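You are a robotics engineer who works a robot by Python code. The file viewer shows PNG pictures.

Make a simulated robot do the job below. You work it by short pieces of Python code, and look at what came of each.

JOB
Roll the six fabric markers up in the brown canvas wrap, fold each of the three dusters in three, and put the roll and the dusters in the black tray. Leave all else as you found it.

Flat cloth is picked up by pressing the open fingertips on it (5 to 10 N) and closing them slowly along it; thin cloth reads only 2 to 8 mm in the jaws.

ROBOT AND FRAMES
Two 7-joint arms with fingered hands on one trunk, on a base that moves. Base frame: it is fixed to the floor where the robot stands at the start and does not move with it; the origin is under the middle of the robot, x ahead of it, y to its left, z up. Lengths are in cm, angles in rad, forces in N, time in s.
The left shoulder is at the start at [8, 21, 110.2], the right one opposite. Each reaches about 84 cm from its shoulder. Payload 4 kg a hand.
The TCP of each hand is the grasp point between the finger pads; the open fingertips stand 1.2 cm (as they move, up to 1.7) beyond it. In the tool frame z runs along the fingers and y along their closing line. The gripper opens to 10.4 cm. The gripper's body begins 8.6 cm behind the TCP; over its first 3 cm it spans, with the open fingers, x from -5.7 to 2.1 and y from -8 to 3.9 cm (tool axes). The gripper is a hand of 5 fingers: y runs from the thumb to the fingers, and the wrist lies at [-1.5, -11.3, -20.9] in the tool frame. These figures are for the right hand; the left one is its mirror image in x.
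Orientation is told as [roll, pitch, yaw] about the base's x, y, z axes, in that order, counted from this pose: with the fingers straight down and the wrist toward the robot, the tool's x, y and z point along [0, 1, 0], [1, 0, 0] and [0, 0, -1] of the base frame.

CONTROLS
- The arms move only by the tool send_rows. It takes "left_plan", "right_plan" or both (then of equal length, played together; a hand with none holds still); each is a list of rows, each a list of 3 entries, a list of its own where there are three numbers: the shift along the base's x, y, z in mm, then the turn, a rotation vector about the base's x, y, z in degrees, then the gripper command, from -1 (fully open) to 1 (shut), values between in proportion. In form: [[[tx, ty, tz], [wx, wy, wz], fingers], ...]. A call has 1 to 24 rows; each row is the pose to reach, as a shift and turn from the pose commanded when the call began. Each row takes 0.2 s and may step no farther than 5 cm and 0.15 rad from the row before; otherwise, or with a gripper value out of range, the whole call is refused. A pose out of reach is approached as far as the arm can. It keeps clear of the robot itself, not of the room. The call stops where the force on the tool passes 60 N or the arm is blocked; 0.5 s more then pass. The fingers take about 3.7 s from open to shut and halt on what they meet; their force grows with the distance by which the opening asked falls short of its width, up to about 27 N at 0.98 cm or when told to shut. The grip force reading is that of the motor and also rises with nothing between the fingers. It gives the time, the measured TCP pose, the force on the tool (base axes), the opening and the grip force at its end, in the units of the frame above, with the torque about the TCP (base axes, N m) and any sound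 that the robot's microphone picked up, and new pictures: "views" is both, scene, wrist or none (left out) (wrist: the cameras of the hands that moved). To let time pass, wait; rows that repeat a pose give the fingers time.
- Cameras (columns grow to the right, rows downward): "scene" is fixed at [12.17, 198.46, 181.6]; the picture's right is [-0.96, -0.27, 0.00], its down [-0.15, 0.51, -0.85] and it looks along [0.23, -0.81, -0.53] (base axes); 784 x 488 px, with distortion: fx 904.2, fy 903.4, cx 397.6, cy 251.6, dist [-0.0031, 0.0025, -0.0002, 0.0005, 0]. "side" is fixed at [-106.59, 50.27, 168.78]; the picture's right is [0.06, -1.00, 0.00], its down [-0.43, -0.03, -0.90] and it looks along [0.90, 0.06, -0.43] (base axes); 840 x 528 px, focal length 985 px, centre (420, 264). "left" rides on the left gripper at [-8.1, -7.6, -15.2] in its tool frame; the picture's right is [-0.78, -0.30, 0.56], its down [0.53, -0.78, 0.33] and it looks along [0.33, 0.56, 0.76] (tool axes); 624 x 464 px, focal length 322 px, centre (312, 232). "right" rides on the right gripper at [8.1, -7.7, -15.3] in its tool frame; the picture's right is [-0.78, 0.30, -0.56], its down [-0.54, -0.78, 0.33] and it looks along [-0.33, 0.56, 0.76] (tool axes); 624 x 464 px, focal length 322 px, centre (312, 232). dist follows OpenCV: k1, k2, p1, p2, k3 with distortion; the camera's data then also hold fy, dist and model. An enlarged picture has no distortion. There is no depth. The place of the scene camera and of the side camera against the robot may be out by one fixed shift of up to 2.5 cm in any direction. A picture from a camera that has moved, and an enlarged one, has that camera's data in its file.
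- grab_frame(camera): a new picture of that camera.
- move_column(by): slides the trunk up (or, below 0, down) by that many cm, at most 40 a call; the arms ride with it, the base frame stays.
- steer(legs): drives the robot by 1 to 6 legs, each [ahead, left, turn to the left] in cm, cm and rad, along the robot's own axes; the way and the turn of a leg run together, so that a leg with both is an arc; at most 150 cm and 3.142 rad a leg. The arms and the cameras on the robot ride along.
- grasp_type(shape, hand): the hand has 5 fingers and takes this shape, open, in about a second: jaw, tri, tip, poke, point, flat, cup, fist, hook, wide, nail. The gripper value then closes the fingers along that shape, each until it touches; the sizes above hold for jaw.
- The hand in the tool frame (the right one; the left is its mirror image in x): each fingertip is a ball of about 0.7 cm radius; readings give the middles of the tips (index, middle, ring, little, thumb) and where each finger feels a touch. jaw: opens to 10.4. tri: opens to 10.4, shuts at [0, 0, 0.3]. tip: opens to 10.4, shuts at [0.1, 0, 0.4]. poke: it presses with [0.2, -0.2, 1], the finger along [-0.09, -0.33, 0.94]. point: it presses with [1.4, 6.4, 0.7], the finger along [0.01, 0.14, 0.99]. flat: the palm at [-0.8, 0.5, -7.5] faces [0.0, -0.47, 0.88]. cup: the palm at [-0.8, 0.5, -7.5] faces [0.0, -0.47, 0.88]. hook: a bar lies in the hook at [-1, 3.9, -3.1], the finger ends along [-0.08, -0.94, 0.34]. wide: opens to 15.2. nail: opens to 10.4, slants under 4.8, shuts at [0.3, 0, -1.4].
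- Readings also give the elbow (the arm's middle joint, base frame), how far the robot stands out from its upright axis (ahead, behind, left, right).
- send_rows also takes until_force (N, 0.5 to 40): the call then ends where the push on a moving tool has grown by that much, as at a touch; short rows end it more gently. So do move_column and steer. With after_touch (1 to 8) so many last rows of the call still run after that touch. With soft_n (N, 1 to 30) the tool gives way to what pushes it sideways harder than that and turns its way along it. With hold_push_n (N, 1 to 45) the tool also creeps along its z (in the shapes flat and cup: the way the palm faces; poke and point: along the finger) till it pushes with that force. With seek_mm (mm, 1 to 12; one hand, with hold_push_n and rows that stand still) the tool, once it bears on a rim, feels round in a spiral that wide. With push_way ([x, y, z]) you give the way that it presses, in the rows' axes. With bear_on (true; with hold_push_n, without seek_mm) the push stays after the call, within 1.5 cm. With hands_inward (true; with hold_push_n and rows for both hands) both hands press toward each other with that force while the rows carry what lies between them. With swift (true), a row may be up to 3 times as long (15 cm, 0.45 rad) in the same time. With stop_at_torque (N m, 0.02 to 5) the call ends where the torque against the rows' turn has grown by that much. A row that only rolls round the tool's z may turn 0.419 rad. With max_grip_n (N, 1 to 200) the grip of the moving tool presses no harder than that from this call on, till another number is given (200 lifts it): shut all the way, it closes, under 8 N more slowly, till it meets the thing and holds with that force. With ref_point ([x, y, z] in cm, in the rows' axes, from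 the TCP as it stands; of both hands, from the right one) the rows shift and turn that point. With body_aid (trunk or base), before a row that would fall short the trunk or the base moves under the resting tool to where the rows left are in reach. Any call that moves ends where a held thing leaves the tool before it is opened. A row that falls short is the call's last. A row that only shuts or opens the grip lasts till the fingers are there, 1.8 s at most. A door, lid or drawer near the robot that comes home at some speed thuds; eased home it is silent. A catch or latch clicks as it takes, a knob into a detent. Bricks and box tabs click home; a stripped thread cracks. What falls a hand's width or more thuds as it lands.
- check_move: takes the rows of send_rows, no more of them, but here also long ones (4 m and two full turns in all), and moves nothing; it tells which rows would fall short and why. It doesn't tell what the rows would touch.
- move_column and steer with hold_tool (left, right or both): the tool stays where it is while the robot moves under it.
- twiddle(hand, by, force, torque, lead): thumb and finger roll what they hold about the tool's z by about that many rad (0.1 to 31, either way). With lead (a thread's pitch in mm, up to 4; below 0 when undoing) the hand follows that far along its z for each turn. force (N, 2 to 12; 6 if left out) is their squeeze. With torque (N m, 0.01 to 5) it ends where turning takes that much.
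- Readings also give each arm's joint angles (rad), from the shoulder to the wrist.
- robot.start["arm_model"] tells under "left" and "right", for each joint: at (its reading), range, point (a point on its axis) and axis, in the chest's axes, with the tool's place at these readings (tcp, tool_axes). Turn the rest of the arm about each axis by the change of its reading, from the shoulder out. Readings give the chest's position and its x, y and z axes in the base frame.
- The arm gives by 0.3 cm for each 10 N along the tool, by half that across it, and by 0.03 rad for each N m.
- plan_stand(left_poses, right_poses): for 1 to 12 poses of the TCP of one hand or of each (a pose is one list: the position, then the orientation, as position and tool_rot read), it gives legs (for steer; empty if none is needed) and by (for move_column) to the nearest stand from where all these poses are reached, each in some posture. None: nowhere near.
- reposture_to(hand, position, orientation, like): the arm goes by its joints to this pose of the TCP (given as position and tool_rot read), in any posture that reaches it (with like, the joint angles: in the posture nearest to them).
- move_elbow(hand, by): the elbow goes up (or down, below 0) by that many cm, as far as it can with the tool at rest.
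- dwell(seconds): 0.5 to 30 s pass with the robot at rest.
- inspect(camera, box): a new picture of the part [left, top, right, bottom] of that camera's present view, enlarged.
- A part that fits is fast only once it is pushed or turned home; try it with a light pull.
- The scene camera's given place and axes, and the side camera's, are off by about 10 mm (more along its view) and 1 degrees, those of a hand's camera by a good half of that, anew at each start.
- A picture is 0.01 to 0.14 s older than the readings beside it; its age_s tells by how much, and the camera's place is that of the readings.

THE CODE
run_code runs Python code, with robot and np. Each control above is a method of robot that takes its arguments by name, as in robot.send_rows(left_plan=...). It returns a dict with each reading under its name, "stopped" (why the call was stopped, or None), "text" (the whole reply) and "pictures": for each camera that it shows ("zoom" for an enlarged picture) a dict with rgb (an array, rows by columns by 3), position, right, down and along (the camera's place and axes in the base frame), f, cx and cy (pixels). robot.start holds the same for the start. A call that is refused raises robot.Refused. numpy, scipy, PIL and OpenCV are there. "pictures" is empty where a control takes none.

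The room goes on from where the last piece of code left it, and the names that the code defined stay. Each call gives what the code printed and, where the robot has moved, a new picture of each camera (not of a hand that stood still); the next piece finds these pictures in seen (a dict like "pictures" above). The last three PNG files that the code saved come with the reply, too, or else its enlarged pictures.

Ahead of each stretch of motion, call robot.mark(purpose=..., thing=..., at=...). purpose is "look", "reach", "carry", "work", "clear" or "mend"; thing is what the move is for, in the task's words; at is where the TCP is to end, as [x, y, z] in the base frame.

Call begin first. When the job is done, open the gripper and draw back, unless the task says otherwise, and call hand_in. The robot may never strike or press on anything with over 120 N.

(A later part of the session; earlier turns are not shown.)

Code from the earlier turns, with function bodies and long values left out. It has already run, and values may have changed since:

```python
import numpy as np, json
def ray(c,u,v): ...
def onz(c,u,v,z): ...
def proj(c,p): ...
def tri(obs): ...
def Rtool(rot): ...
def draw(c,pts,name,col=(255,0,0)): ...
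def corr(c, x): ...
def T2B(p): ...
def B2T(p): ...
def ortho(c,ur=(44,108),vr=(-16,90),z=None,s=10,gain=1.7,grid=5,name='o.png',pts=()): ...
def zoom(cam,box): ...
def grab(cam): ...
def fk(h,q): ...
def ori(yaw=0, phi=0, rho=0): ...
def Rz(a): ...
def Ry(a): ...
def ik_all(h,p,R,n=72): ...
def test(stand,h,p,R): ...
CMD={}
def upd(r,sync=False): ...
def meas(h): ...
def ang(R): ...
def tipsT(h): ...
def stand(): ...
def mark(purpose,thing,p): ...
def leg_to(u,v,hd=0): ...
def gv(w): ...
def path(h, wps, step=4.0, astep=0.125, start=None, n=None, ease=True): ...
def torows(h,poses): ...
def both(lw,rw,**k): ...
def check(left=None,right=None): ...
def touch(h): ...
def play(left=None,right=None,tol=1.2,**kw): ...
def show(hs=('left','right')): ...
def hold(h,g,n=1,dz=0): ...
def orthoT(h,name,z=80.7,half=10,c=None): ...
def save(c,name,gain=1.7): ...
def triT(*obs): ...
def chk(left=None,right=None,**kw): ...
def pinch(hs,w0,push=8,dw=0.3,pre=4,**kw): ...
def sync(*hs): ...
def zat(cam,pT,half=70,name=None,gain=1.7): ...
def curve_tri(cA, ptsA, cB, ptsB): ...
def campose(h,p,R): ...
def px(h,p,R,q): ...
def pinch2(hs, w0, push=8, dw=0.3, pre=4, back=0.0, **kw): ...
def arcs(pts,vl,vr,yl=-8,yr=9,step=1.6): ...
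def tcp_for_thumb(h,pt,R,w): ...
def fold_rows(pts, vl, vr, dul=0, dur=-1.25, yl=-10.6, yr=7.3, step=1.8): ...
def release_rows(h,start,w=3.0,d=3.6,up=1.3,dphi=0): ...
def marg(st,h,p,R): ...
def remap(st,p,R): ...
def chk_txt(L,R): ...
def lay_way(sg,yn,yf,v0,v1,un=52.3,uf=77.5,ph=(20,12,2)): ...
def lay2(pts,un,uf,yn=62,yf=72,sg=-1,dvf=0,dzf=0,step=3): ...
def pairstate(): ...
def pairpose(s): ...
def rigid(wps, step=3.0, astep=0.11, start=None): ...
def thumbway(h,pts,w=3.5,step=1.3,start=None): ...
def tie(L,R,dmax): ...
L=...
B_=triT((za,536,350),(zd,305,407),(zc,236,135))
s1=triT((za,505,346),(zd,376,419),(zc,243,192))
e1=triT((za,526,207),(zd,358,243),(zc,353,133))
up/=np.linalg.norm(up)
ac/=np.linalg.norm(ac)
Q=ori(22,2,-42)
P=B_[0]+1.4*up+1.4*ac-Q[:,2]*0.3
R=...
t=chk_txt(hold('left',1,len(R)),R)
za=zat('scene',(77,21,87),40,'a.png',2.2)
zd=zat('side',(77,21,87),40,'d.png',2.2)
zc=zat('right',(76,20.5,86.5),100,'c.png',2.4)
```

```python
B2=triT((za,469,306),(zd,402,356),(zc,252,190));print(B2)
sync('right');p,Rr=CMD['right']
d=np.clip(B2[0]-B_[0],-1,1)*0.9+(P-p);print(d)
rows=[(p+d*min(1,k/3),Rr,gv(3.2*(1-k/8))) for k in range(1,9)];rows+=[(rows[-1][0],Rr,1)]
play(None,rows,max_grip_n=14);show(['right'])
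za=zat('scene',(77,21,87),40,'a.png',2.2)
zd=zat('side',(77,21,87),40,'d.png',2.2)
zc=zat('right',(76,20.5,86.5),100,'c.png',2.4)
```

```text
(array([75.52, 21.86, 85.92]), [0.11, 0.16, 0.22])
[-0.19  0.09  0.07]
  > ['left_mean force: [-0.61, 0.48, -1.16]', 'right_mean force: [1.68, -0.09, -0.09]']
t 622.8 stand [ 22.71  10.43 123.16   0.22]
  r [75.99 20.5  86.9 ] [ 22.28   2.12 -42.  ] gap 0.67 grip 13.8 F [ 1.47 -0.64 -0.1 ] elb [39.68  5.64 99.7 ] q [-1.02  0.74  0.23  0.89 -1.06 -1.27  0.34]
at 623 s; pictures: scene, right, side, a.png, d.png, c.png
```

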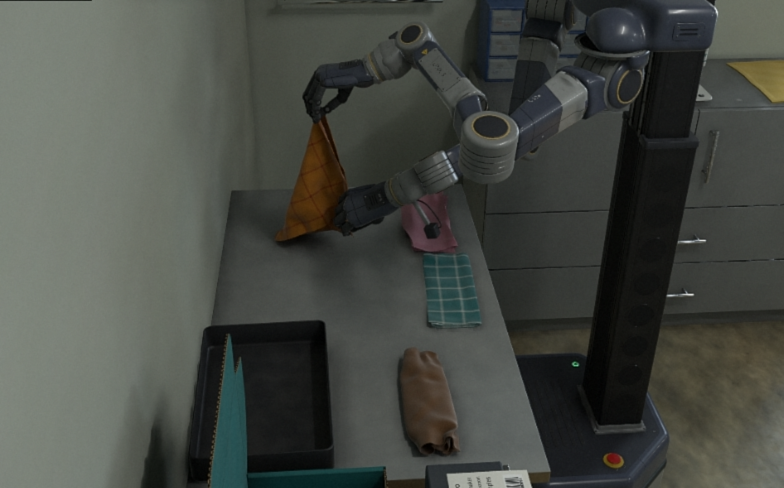

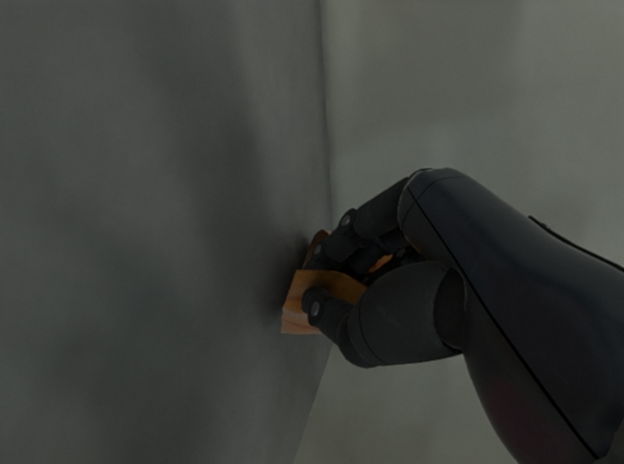

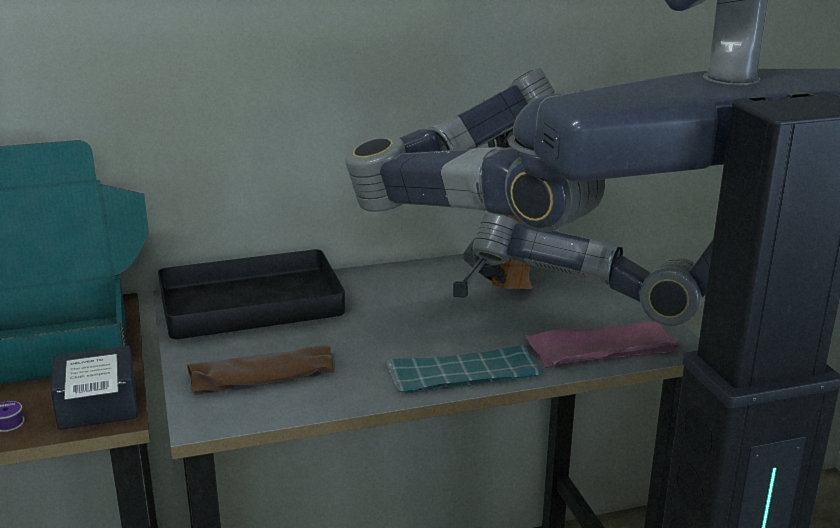

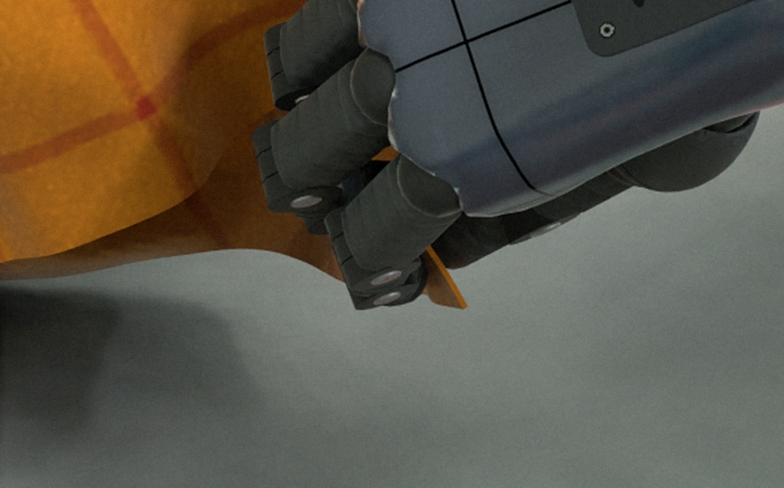

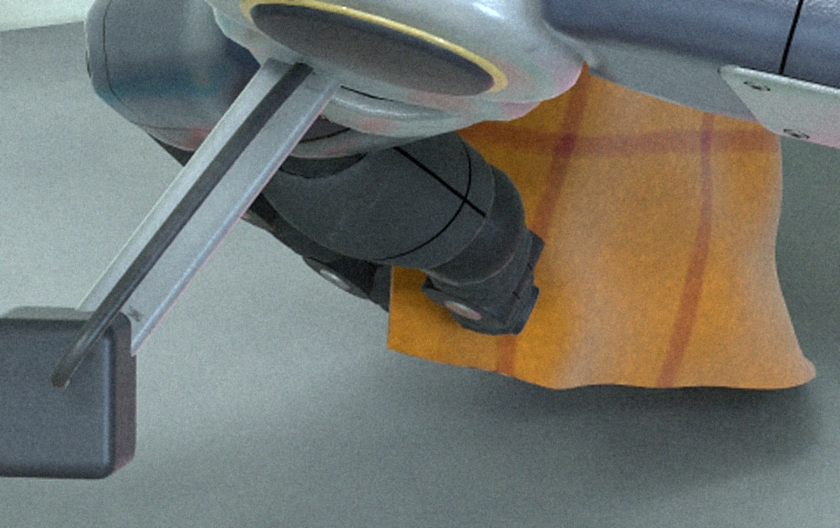

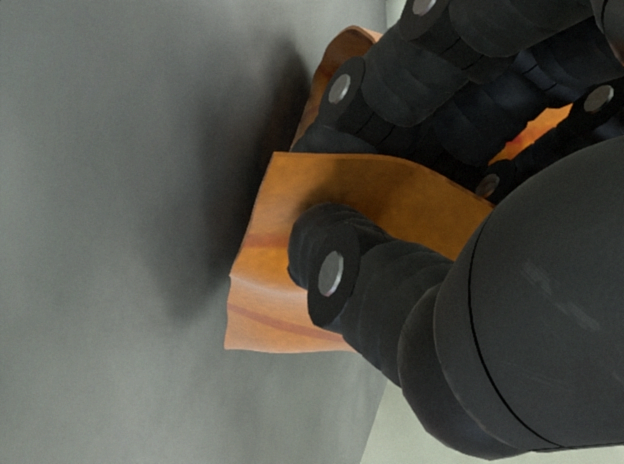

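```python
sync()
def orange_plan(st,sg,un=67.6,D=25.5,yl=-62,yr=78,flend=0,frend=40,vs=None):
    v0=vs if vs is not None else (34 if sg<0 else 7.5)
    pts=[(0,107,0),(0.3,102.3,0),(5,97.6,0.1),(14.5,89,0.4),(21,84.2,0.7),(24,82.3,0.9),(25.8,81.7,1)]
    lw=[((un+D,v0+sg*a,z),ori(yl,22+(flend-22)*k),1) for a,z,k in pts]
    rw=[((un,v0+sg*a,z),ori(yr,14+(frend-14)*k),1) for a,z,k in pts]
    lw=[(*remap(st,p,Q),g) for p,Q,g in lw];rw=[(*remap(st,p,Q),g) for p,Q,g in rw]
    pl,pr=CMD['left'][0],CMD['right'][0]
    lw=[((pl+lw[0][0])/2+[0,0,0.5],ori(-35,23),1)]+lw
    rw=[((pr+rw[0][0])/2+[-3,0,-1.5],ori(52,9,-20),1)]+rw
    L,R=both(lw,rw,step=3.5)
    return L,R
for st,sg,fl,fr in [((28,21,123.16,0),-1,3,42),((30,21,123.16,0),-1,-3,42),((28,20,123.16,0),1,45,-5)]:
    L,R=orange_plan(st,sg,flend=fl,frend=fr)
    print(st,sg,len(L),chk_txt(L,R)[:260])
```

```text
(28, 21, 123.16, 0) -1 23 left hand would fall short: row 23 (row 23: joint 4 at its end (1 is at the shoulder); short by 1.6 cm and 0.035 rad; the last pose is in reach with the trunk moved by -5.0 cm; with body_aid the robot looks for a place from which the rows are in reach)
(30, 21, 123.16, 0) -1 23 left hand would fall short: row 23 (row 23: joint 4 at its end (1 is at the shoulder); short by 0.6 cm and 0.017 rad; the last pose is in reach with the trunk moved by -5.0 cm; with body_aid the robot looks for a place from which the rows are in reach)
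(28, 20, 123.16, 0) 1 23 left hand would fall short: row 23 (row 23: joint 4 at its end (1 is at the shoulder); short by 0.8 cm and 0.017 rad; the last pose is in reach with the trunk moved by -10.0 cm; with body_aid the robot looks for a place from which the rows are in reach)
at 627 s; pictures: scene, side
```

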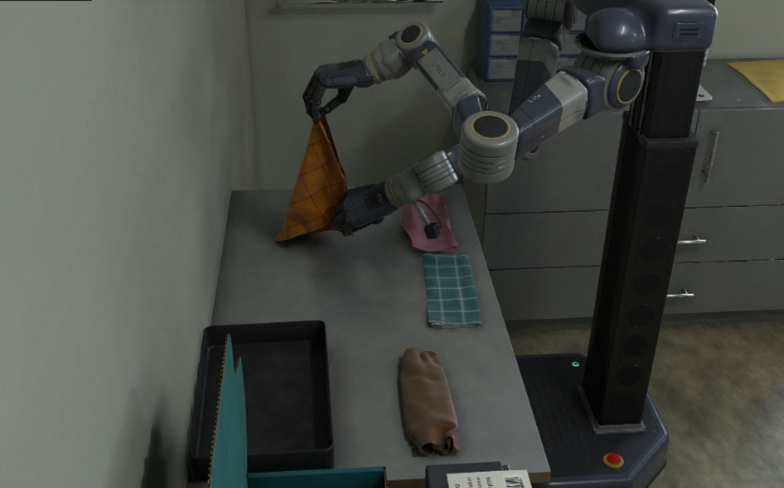

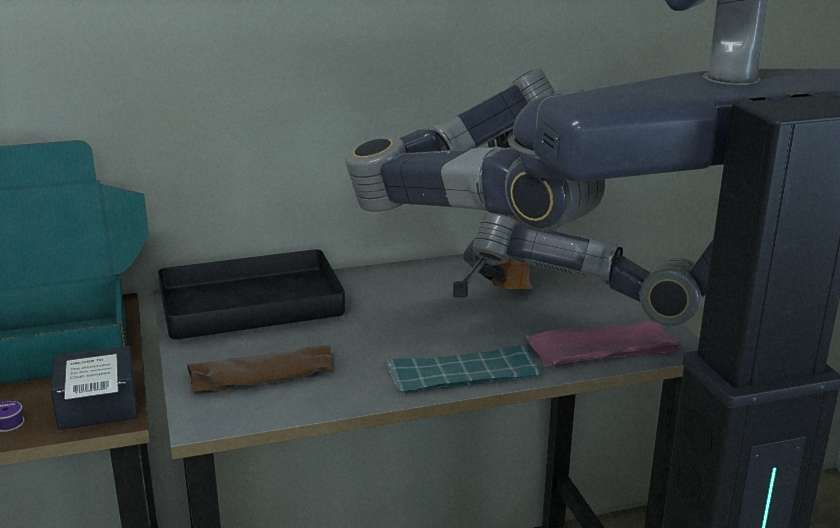

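```python
for st,sg,fl,fr,vs in [((29,17,123.16,0),-1,-3,42,38),((28,16,123.16,0),-1,0,42,38),((30,19,123.16,0),-1,-3,42,38),((28,18,123.16,0),-1,0,42,40)]:
    L,R=orange_plan(st,sg,flend=fl,frend=fr,vs=vs)
    print(st,sg,len(L),chk_txt(L,R)[:200])
    c=vs-25.8+11
    for h,dv,y in [('left',9.2,-10.6),('right',-9.2,7.3)]:print('   ',h,test(st,h,(69.5,c+dv,82.8),ori(y,34)),test(st,h,(86,c+dv,81.3),ori(y,0)))
```

```text
(29, 17, 123.16, 0) -1 23 every row is in reach
    left D32 NO D44 m1.04 sw49 ez101
    right D35 m0.18 sw-60 ez102 D46 m0.97 sw-70 ez107
(28, 16, 123.16, 0) -1 23 every row is in reach
    left D32 NO D45 m1.06 sw59 ez104
    right D35 m0.24 sw-60 ez102 D47 m1.00 sw-70 ez107
(30, 19, 123.16, 0) -1 23 every row is in reach
    left D32 NO D43 m1.02 sw49 ez101
    right D34 m0.08 sw-60 ez102 D45 m0.95 sw-60 ez104
(28, 18, 123.16, 0) -1 23 every row is in reach
    left D32 NO D45 m1.06 sw59 ez104
    right D35 m0.24 sw-60 ez102 D47 m1.00 sw-70 ez107
at 630 s; pictures: scene, side
```

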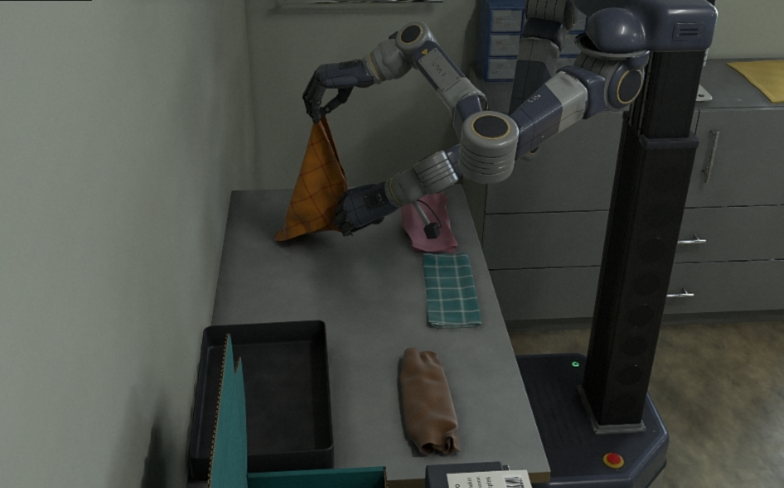

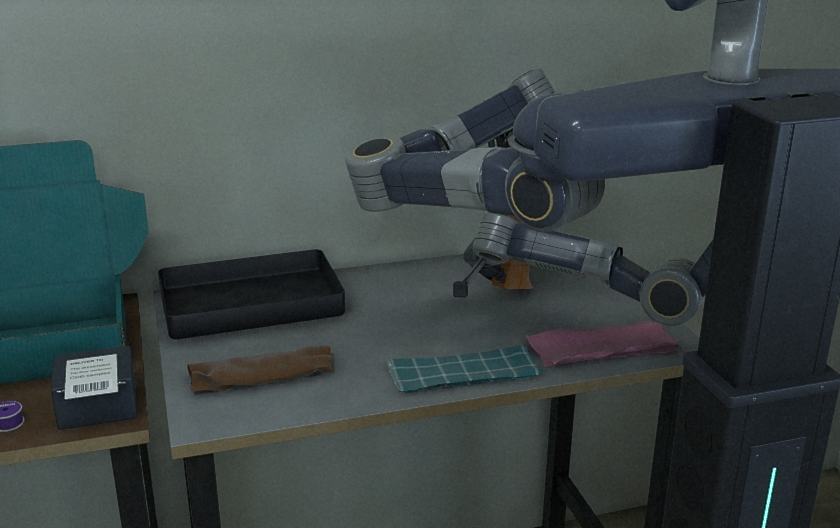

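```python
st=(28,18,123.16,0)
pl,Ql=remap(st,(93.1,40,107.3),ori(-62,22));pr,Qr=remap(st,(67.6,40,107.3),ori(78,14))
a,b=CMD['left'][0],CMD['right'][0]
L,R=both([((a+pl)/2+[0,0,0.5],ori(-35,23),1),(pl,Ql,1)],[((b+pr)/2+[-3.5,0,-2],ori(52,9,-20),1),(pr,Qr,1)],step=2.8)
R=tie(R,L,25.5)
print([round(np.linalg.norm(a[0]-b[0]),1) for a,b in zip(L,R)])
t=chk_txt(L,R);print(len(L),t)
mark('carry','orange duster',(93.1,40,107.3))
if t.startswith('every') and play(L,R):
    upd(robot.steer(legs=[leg_to(28,18,0)]),True)
show()
za=zat('scene',(80,40,95),140,'a.png',2.2)
save(grab('left'),'b.png',2.2);save(grab('right'),'c.png',2.2)
```

```text
[np.float64(25.0), np.float64(24.7), np.float64(24.5), np.float64(24.4), np.float64(24.3), np.float64(24.2), np.float64(24.1), np.float64(24.2), np.float64(24.3), np.float64(24.7), np.float64(25.2), np.float64(25.5)]
12 every row is in reach
t 637.6 stand [ 27.48  17.53 123.2   -0.23]
  l [ 93.37  39.54 107.27] [-61.89  22.29  -0.29] gap 0.18 grip 14.1 F [ 1.23  2.53 -1.6 ] elb [ 56.57  59.08 115.7 ] q [ 0.72  1.35 -1.09  0.86  1.98 -1.25 -1.11]
  r [ 67.83  39.62 107.32] [77.63 13.92 -0.29] gap 0.64 grip 13.3 F [1.7  0.87 0.1 ] elb [ 46.49  15.93 102.8 ] q [-1.02  0.89  0.41  1.55  0.23 -1.67 -0.62]
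at 638 s; pictures: scene, right, left, side, a.png, b.png, c.png
```

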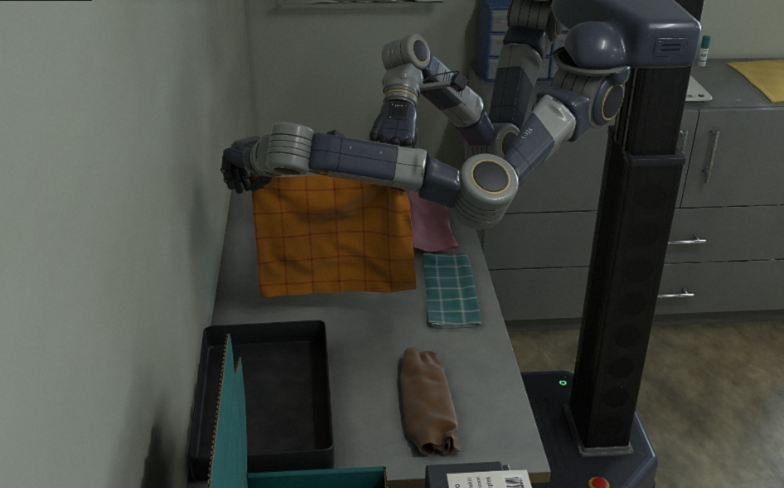

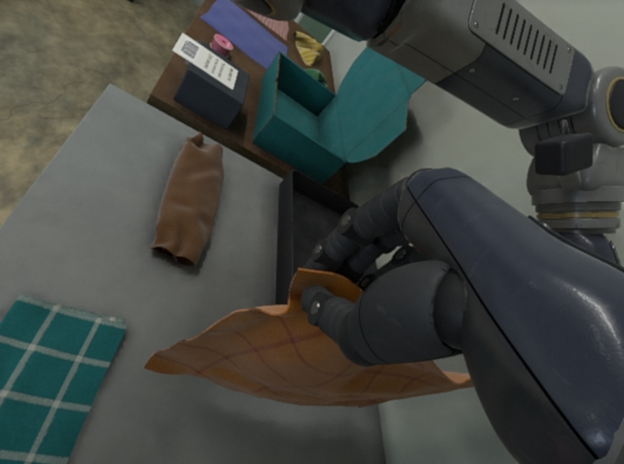

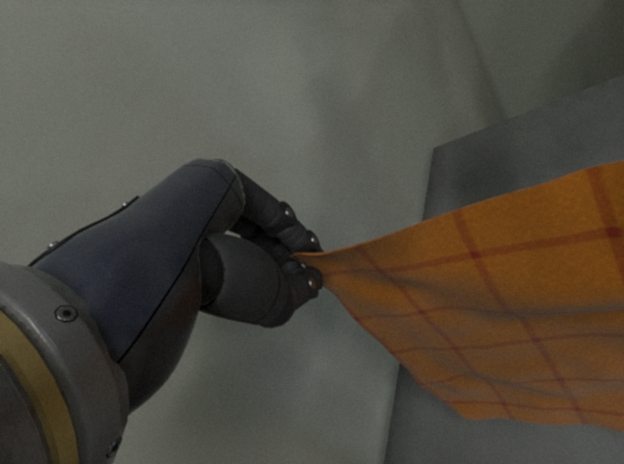

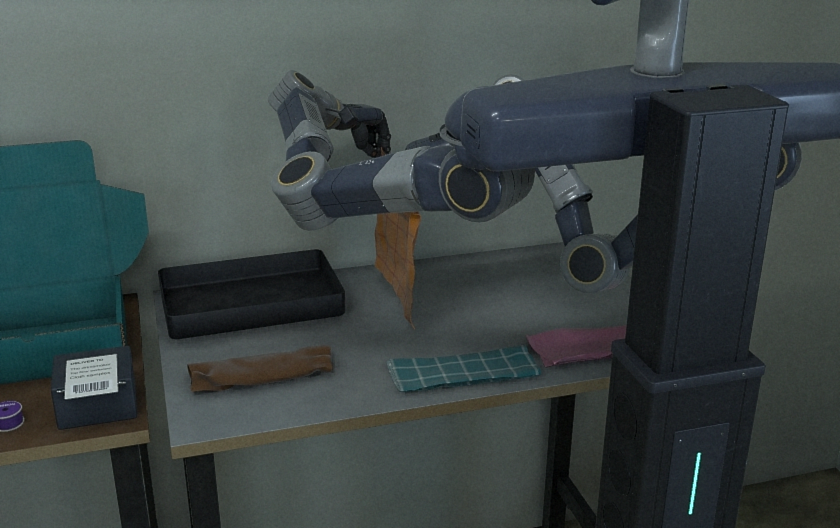

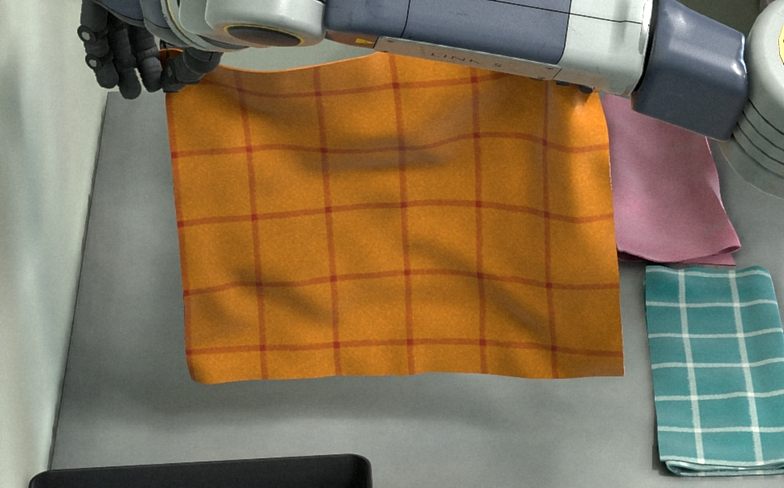

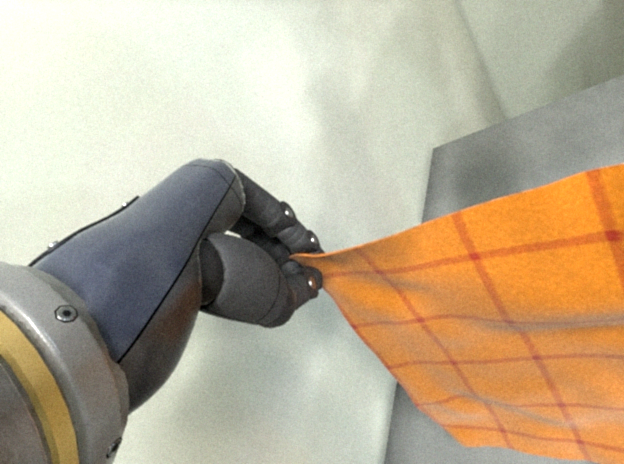

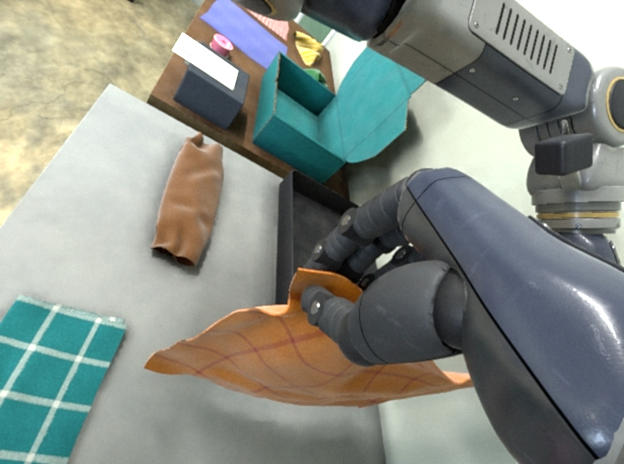

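```python
sync()
print(B2T(onz(za,623,375,84.3)),B2T(onz(za,192,381,84.3)))
pts=[(0.2,103.2,0),(4.5,98.4,0.1),(14,89.3,0.4),(20.5,84.4,0.7),(23.8,82.5,0.9)]
for yl,flend,un in [(-62,0,68.3),(-56,3,68.3),(-52,6,68.1)]:
    lw=[((un+26,39.9-a,z),ori(-62+(yl+62)*k,22+(flend-22)*k),1) for a,z,k in pts]
    rw=[((un,39.9-a+0.6*k,z+0.25*k),ori(78,14+(42-14)*k),1) for a,z,k in pts]
    L,R=both(lw,rw,step=2.6);R=tie(R,L,26.05)
    L2=path('left',[((un+26,14.3,81.45),ori(yl,flend),1)],start=L[-1],step=0.8,n=3);R2=path('right',[((un,14.7,82.0),ori(78,46),1)],start=R[-1],step=0.8,n=3)
    t=chk_txt(L+L2,R+R2);print(yl,len(L),t[:200])
    if t.startswith('every'):
        mark('work','orange duster',L2[-1][0]);play(L+L2,R+R2);break
show()
ortho(zoom('scene',[130,170,640,488]),name='o.png')
save(grab('left'),'b.png',2.2);save(grab('right'),'c.png',2.2)
```

```text
[64.88 40.18 84.3 ] [93.89 38.93 84.3 ]
-62 15 every row is in reach
t 645.9 stand [ 27.47  17.51 123.17  -0.35]
  l [94.29 14.27 81.5 ] [-62.17  -0.11   0.11] gap 0.21 grip 14.3 F [ 0.5   1.09 -1.3 ] elb [ 63.32  35.69 111.5 ] q [-0.17  1.19 -1.23  0.14  1.78 -0.84 -1.08]
  r [68.26 14.73 82.  ] [78.03 45.78 -0.  ] gap 0.64 grip 14.0 F [-3.53 -0.64 -0.5 ] elb [35.77 -1.35 93.2 ] q [-0.63  0.09  0.86  1.29  1.38 -1.55 -1.79]
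at 646 s; pictures: scene, right, left, side, o.png, b.png, c.png
```

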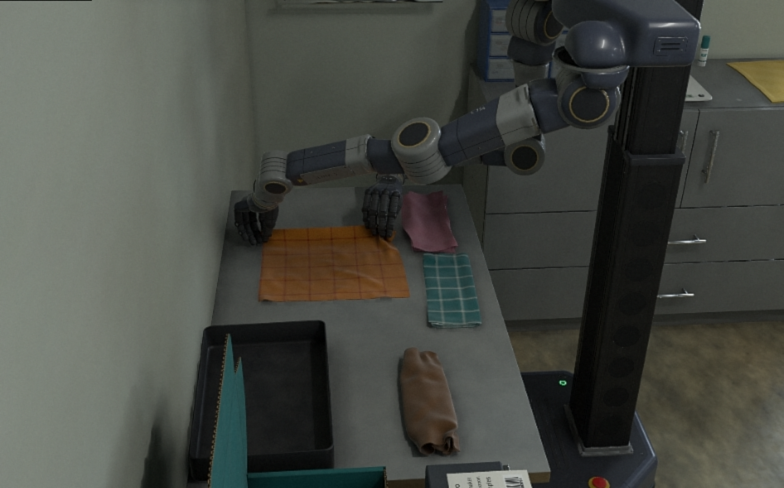

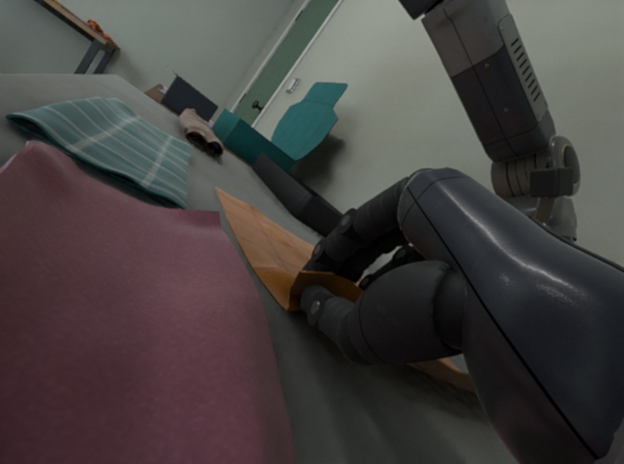

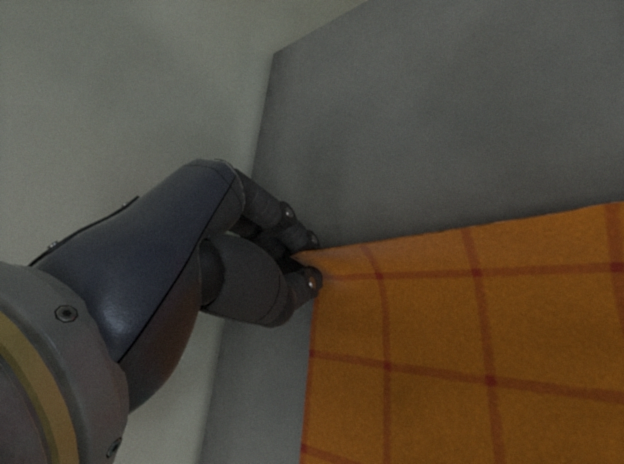

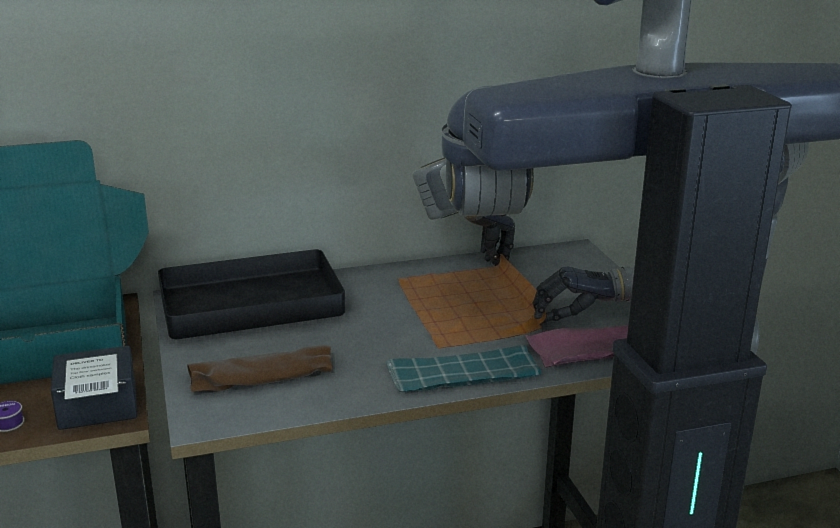

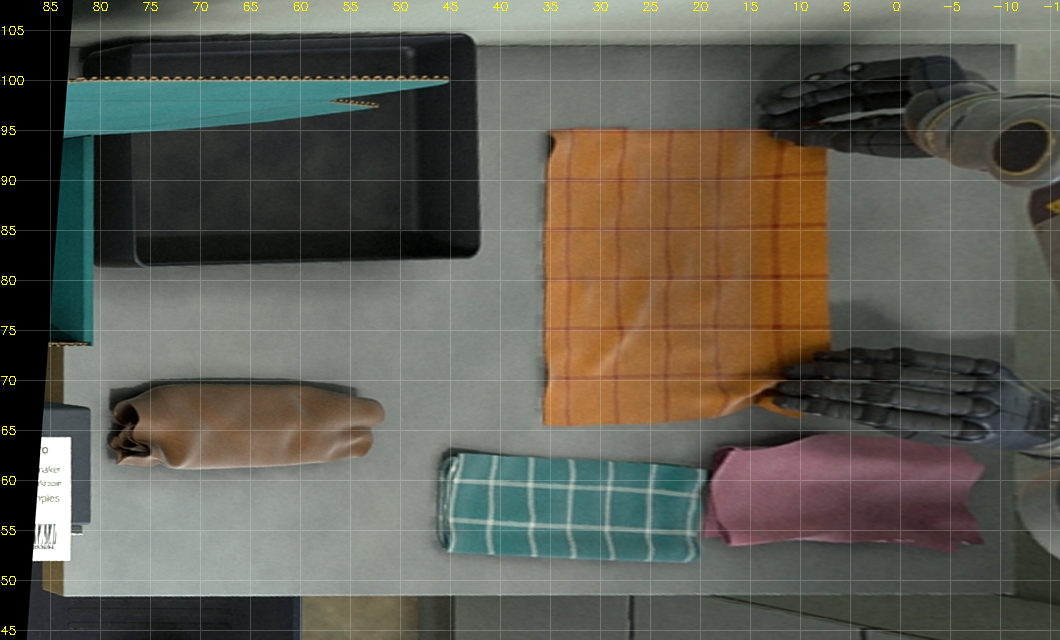

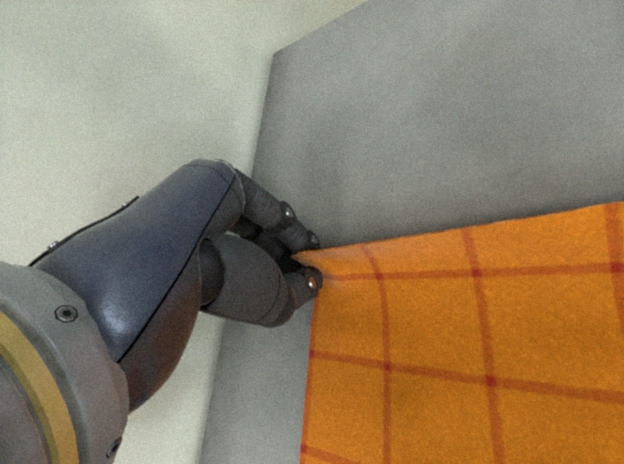

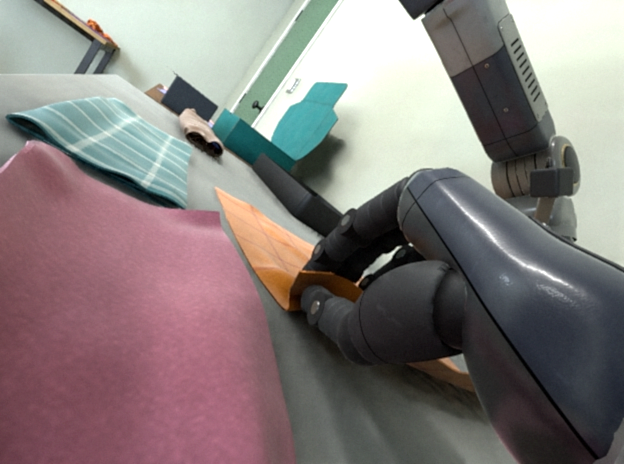

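```python
sync()
p,Rr=CMD['left'];y=Rr[:,1].copy();y[2]=0
s=(p+y*0.9+[0,0,0.45],ori(-60,4),gv(2.6))
L2=[(p+y*0.45+[0,0,0.2],ori(-61,2),gv(1.3)),s]+path('left',[(p+y*1.8+[0,0,1.2],ori(-58,9),gv(3.4)),(p+y*2.2+[0,0,3],ori(-54,12),gv(4)),(p+y*1.5+[-1,0,6.5],ori(-45,12),gv(4.5))],start=s,step=1.0,n=7)
p,Rr=CMD['right'];y=Rr[:,1].copy();y[2]=0;y/=np.linalg.norm(y)
s=(p+[0,0,0.85],Rr,gv(2.4))
R2=[(p+[0,0,0.4],Rr,gv(1.2)),s]+path('right',[(p-y*2.3+[0,0,1.0],Rr,gv(2.6)),(p-y*4.4+[0,0,2.2],ori(76,38),gv(3)),(p-y*4.6+[0.5,0,6],ori(66,28),gv(4))],start=s,step=1.0,n=7)
t=chk_txt(L2,R2);print(t[:200])
if t.startswith('every'):
    mark('clear','orange duster',L2[-1][0]);play(L2,R2)
show()
ortho(zoom('scene',[130,170,640,488]),name='o.png')
save(grab('left'),'b.png',2.2);save(grab('right'),'c.png',2.2)
```

```text
every row is in reach
t 652.5 stand [ 27.47  17.51 123.23  -0.35]
  l [94.03 12.91 88.06] [-45.1   11.92   0.11] gap 4.42 grip 0.1 F [ 0.83  1.4  -0.8 ] elb [ 63.1   45.66 112.8 ] q [ 0.19  1.22 -1.58  0.87  1.41 -0.48 -0.14]
  r [67.78 10.18 88.03] [66.11 28.3   0.11] gap 3.93 grip 0.1 F [ 0.12 -0.26 -1.  ] elb [32.13 -4.07 93.4 ] q [-0.64 -0.06  0.81  1.81  1.14 -1.43 -1.28]
at 653 s; pictures: scene, right, left, side, o.png, b.png, c.png
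```

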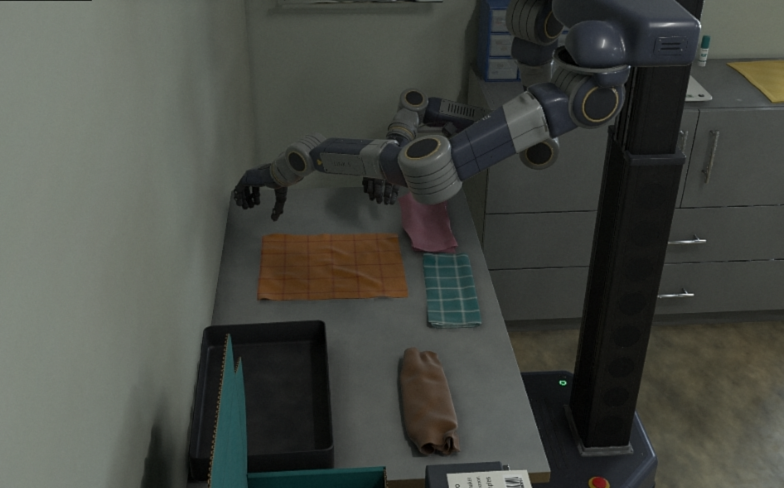

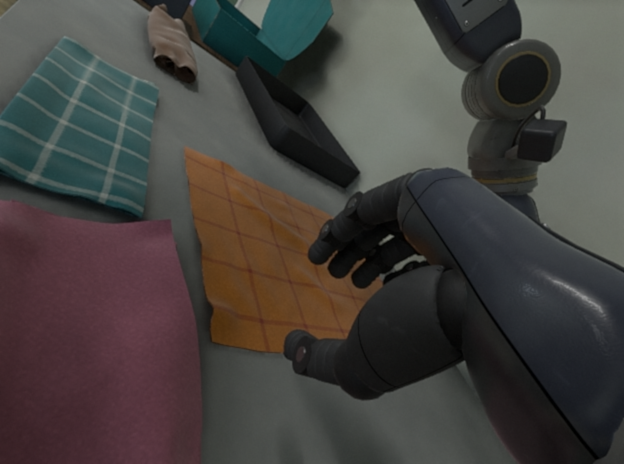

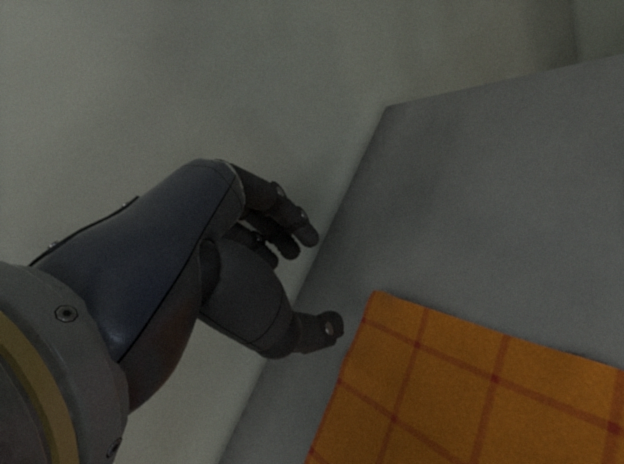

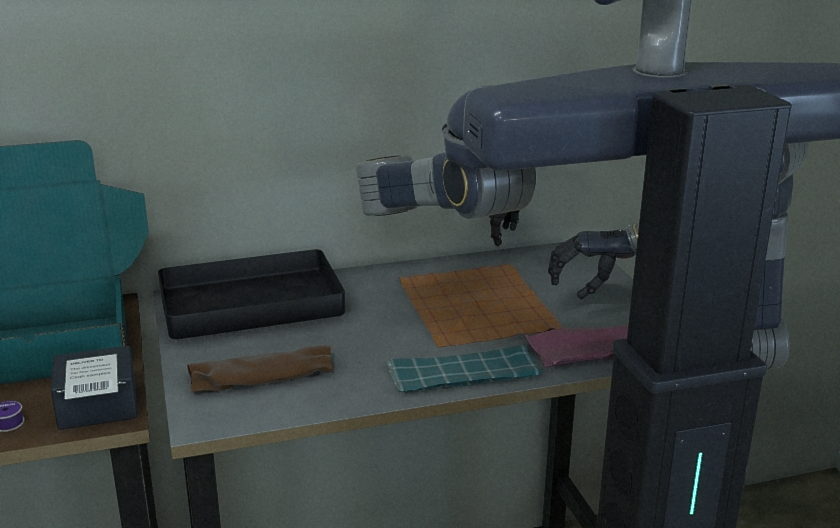

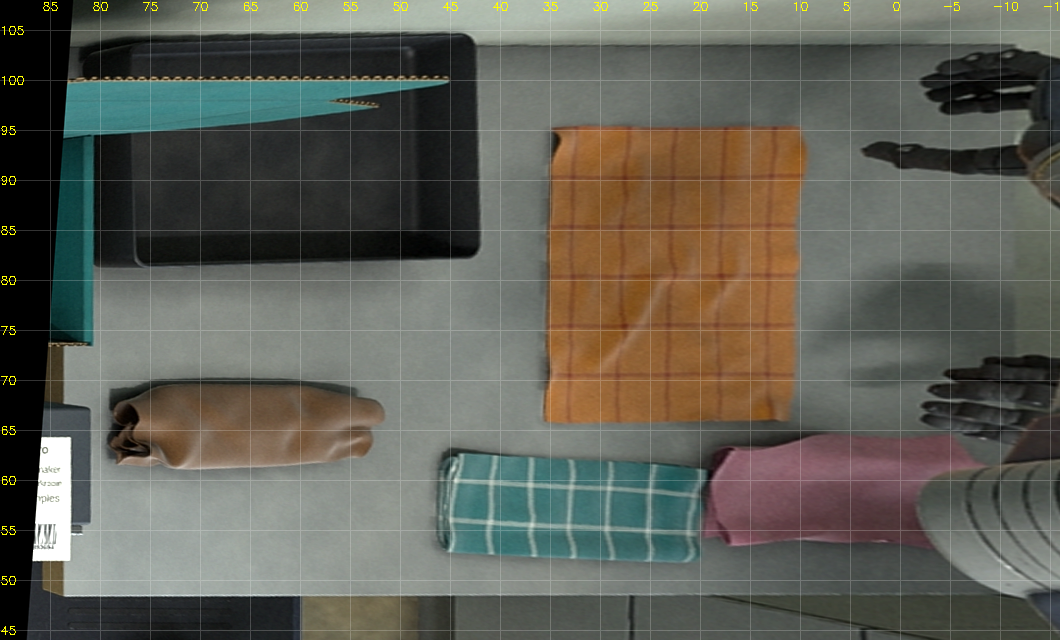

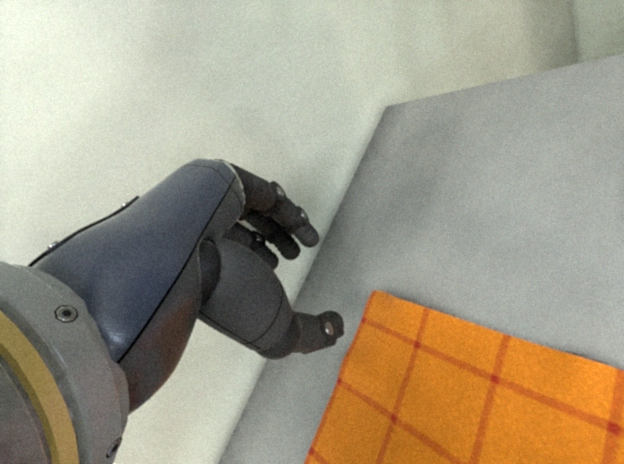

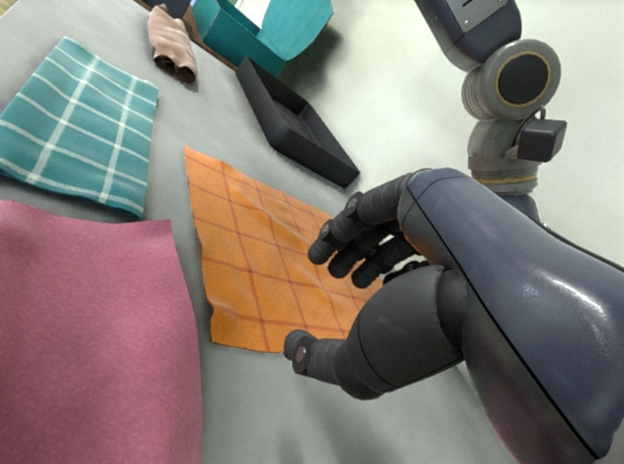

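```python
mark('reach','orange duster',(85.7,31.8,81.5))
upd(robot.steer(legs=[leg_to(25.3,23,0)]),True)
L,R=both([((88,28,88.5),ori(-22,6),gv(4.8)),((85.9,31.8,84.5),ori(-10.6,0.7),gv(4.8)),((85.8,31.8,81.5),ori(-10.6,0.7),gv(4.8))],
         [((76,11,89),ori(32,12),gv(4.5)),((85.3,13.3,85),ori(8,0.5),gv(4.8)),((85.8,13.4,81.5),ori(7.3,0.1),gv(4.8))],step=3)
t=chk_txt(L,R);print(len(L),t)
if t.startswith('every') and play(L,R):
    pinch2(['left','right'],4.8,push=7,back=0,max_grip_n=14)
show()
ortho(zoom('scene',[130,170,640,488]),name='o.png')
save(grab('left'),'l.png',2.2); save(grab('right'),'r.png',2.2)
```

```text
12 every row is in reach
  > ['left_mean force: [0.48, 2.01, 6.3]', 'right_mean force: [1.65, -0.33, 6.12]']
t 664.1 stand [ 25.74  22.76 123.25   0.11]
  l [85.89 31.74 81.1 ] [-10.66   1.38  -0.29] gap 0.87 grip 14.1 F [1.79 2.01 6.  ] elb [ 56.36  58.2  109.49] q [ 0.48  1.08 -1.72  1.22  0.6  -0.8   0.94]
  r [85.86 13.38 81.14] [7.33 0.57 0.  ] gap 1.15 grip 14.3 F [ 0.75 -0.27  7.4 ] elb [44.78 12.09 97.2 ] q [-0.64  0.57  0.72  1.23 -0.25 -1.02 -0.19]
at 664 s; pictures: scene, right, left, side, o.png, l.png, r.png
```

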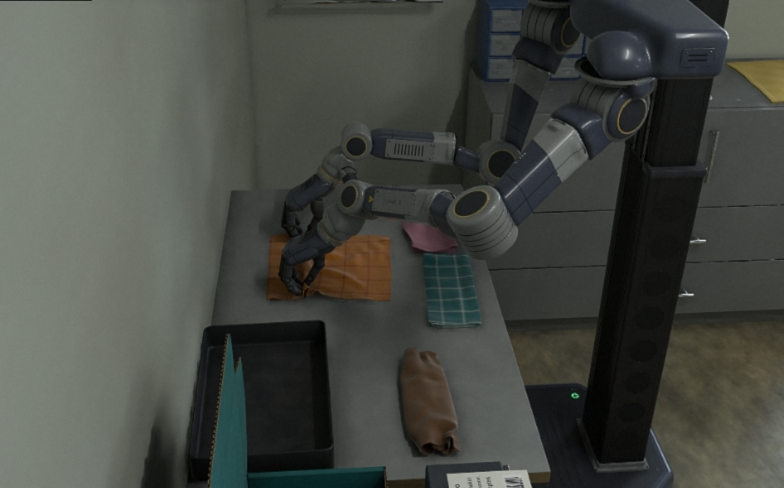

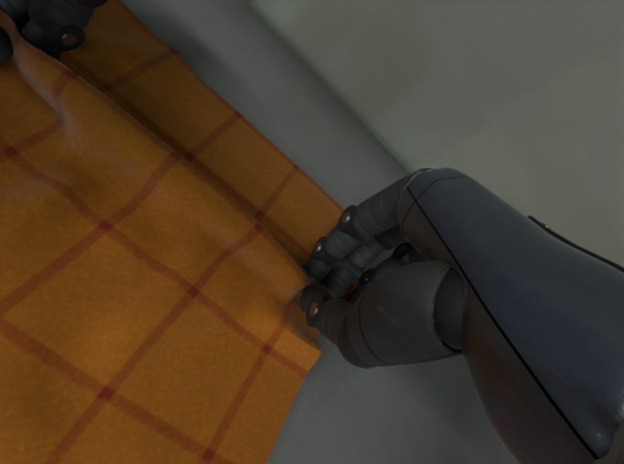

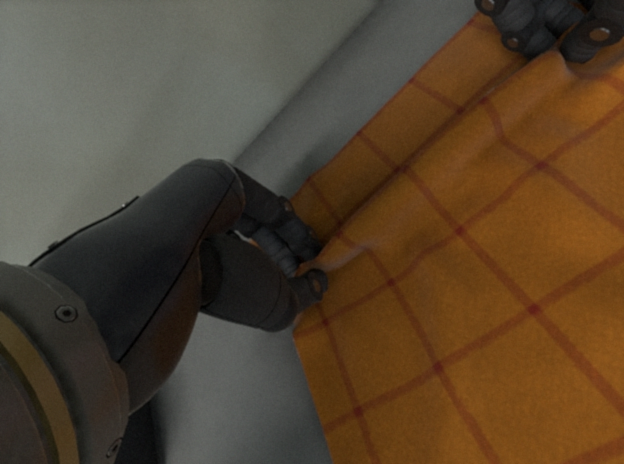

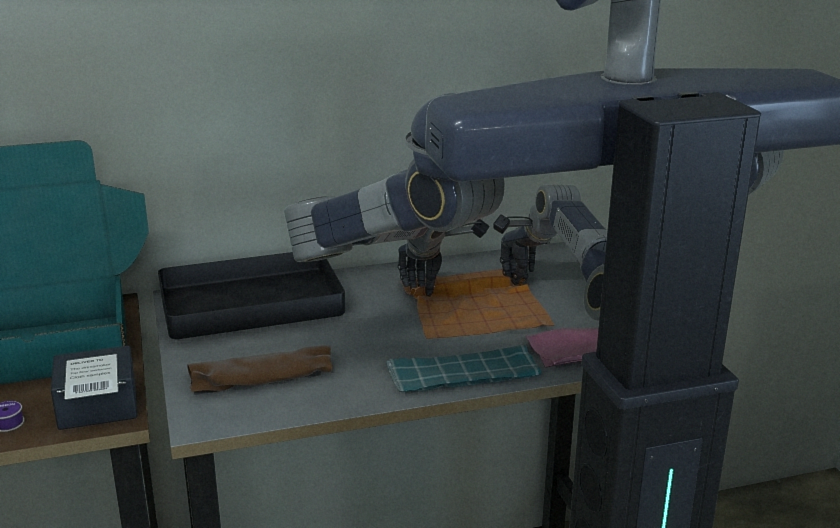

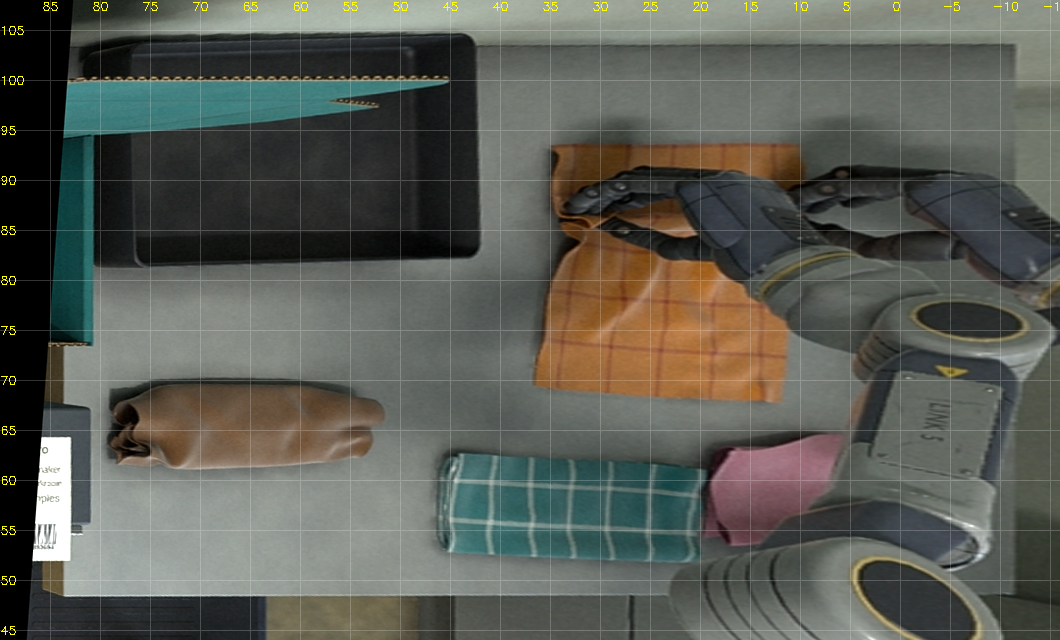

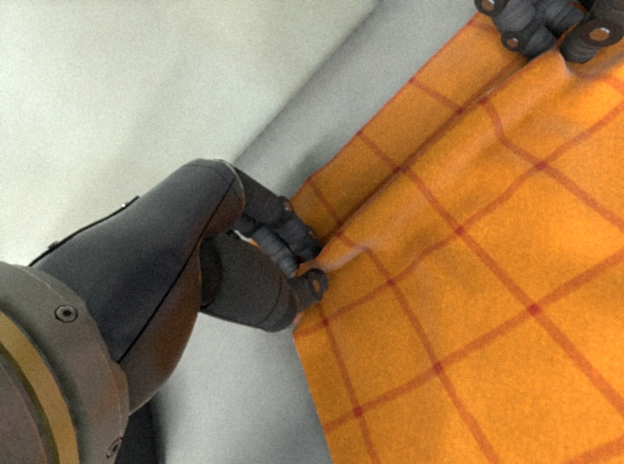

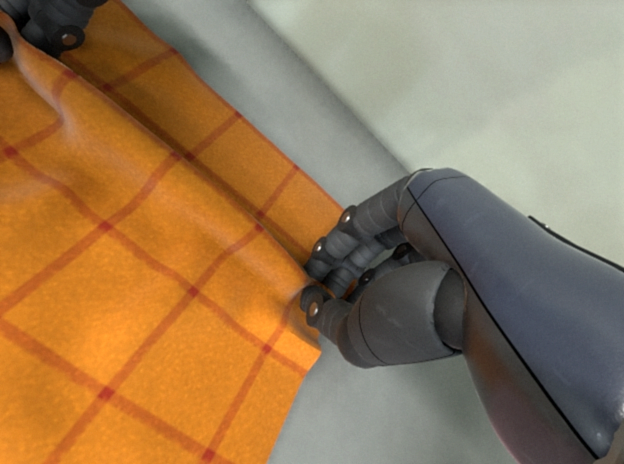

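```python
sync()
mark('work','orange duster',(70.3,33.4,82.9))
pts=[(85.2,82.9,2,0.05,0),(83.3,85.3,8,0.2,0.3),(79.7,87.3,16,0.6,0.7),(75.3,86.6,24,1.05,1.1),(72.3,84.6,30,1.4,1.25),(70.4,83.05,34,1.55,1.3)]
L,R=both([((u,31.9+dv,z),ori(-10.6-2*d/1.3,ph),None) for u,z,ph,dv,d in pts],[((u-d,13.25+dv,z),ori(7.3-2*d/1.3,ph),None) for u,z,ph,dv,d in pts],step=1.8)
L2=release_rows('left',L[-1],dphi=-14,d=3.3);R2=release_rows('right',R[-1],dphi=-14,d=3.3)
t=chk_txt(L+L2,R+R2);print(len(L),t)
if t.startswith('every'):play(L,R)
show()
ortho(zoom('scene',[130,170,640,488]),name='o.png')
za=zat('scene',(73,30,81.5),50,'a.png',2.2); save(grab('right'),'r.png',2.2)
```

```text
13 every row is in reach
t 667.2 stand [ 25.74  22.76 123.21   0.11]
  l [70.26 33.42 82.55] [-12.38  33.12   0.  ] gap 0.83 grip 14.6 F [ 1.03 -0.69  0.3 ] elb [ 35.65  64.73 101.4 ] q [ 1.41  0.7  -2.45  1.81 -0.94 -0.77  1.67]
  r [69.05 14.72 82.49] [ 5.61 33.29 -0.11] gap 0.83 grip 14.1 F [-0.03  3.73 -0.5 ] elb [25.84 -8.82 96.3 ] q [-0.99 -0.4   0.27  1.8  -1.09 -0.64  1.36]
at 667 s; pictures: scene, right, left, side, o.png, a.png, r.png
```

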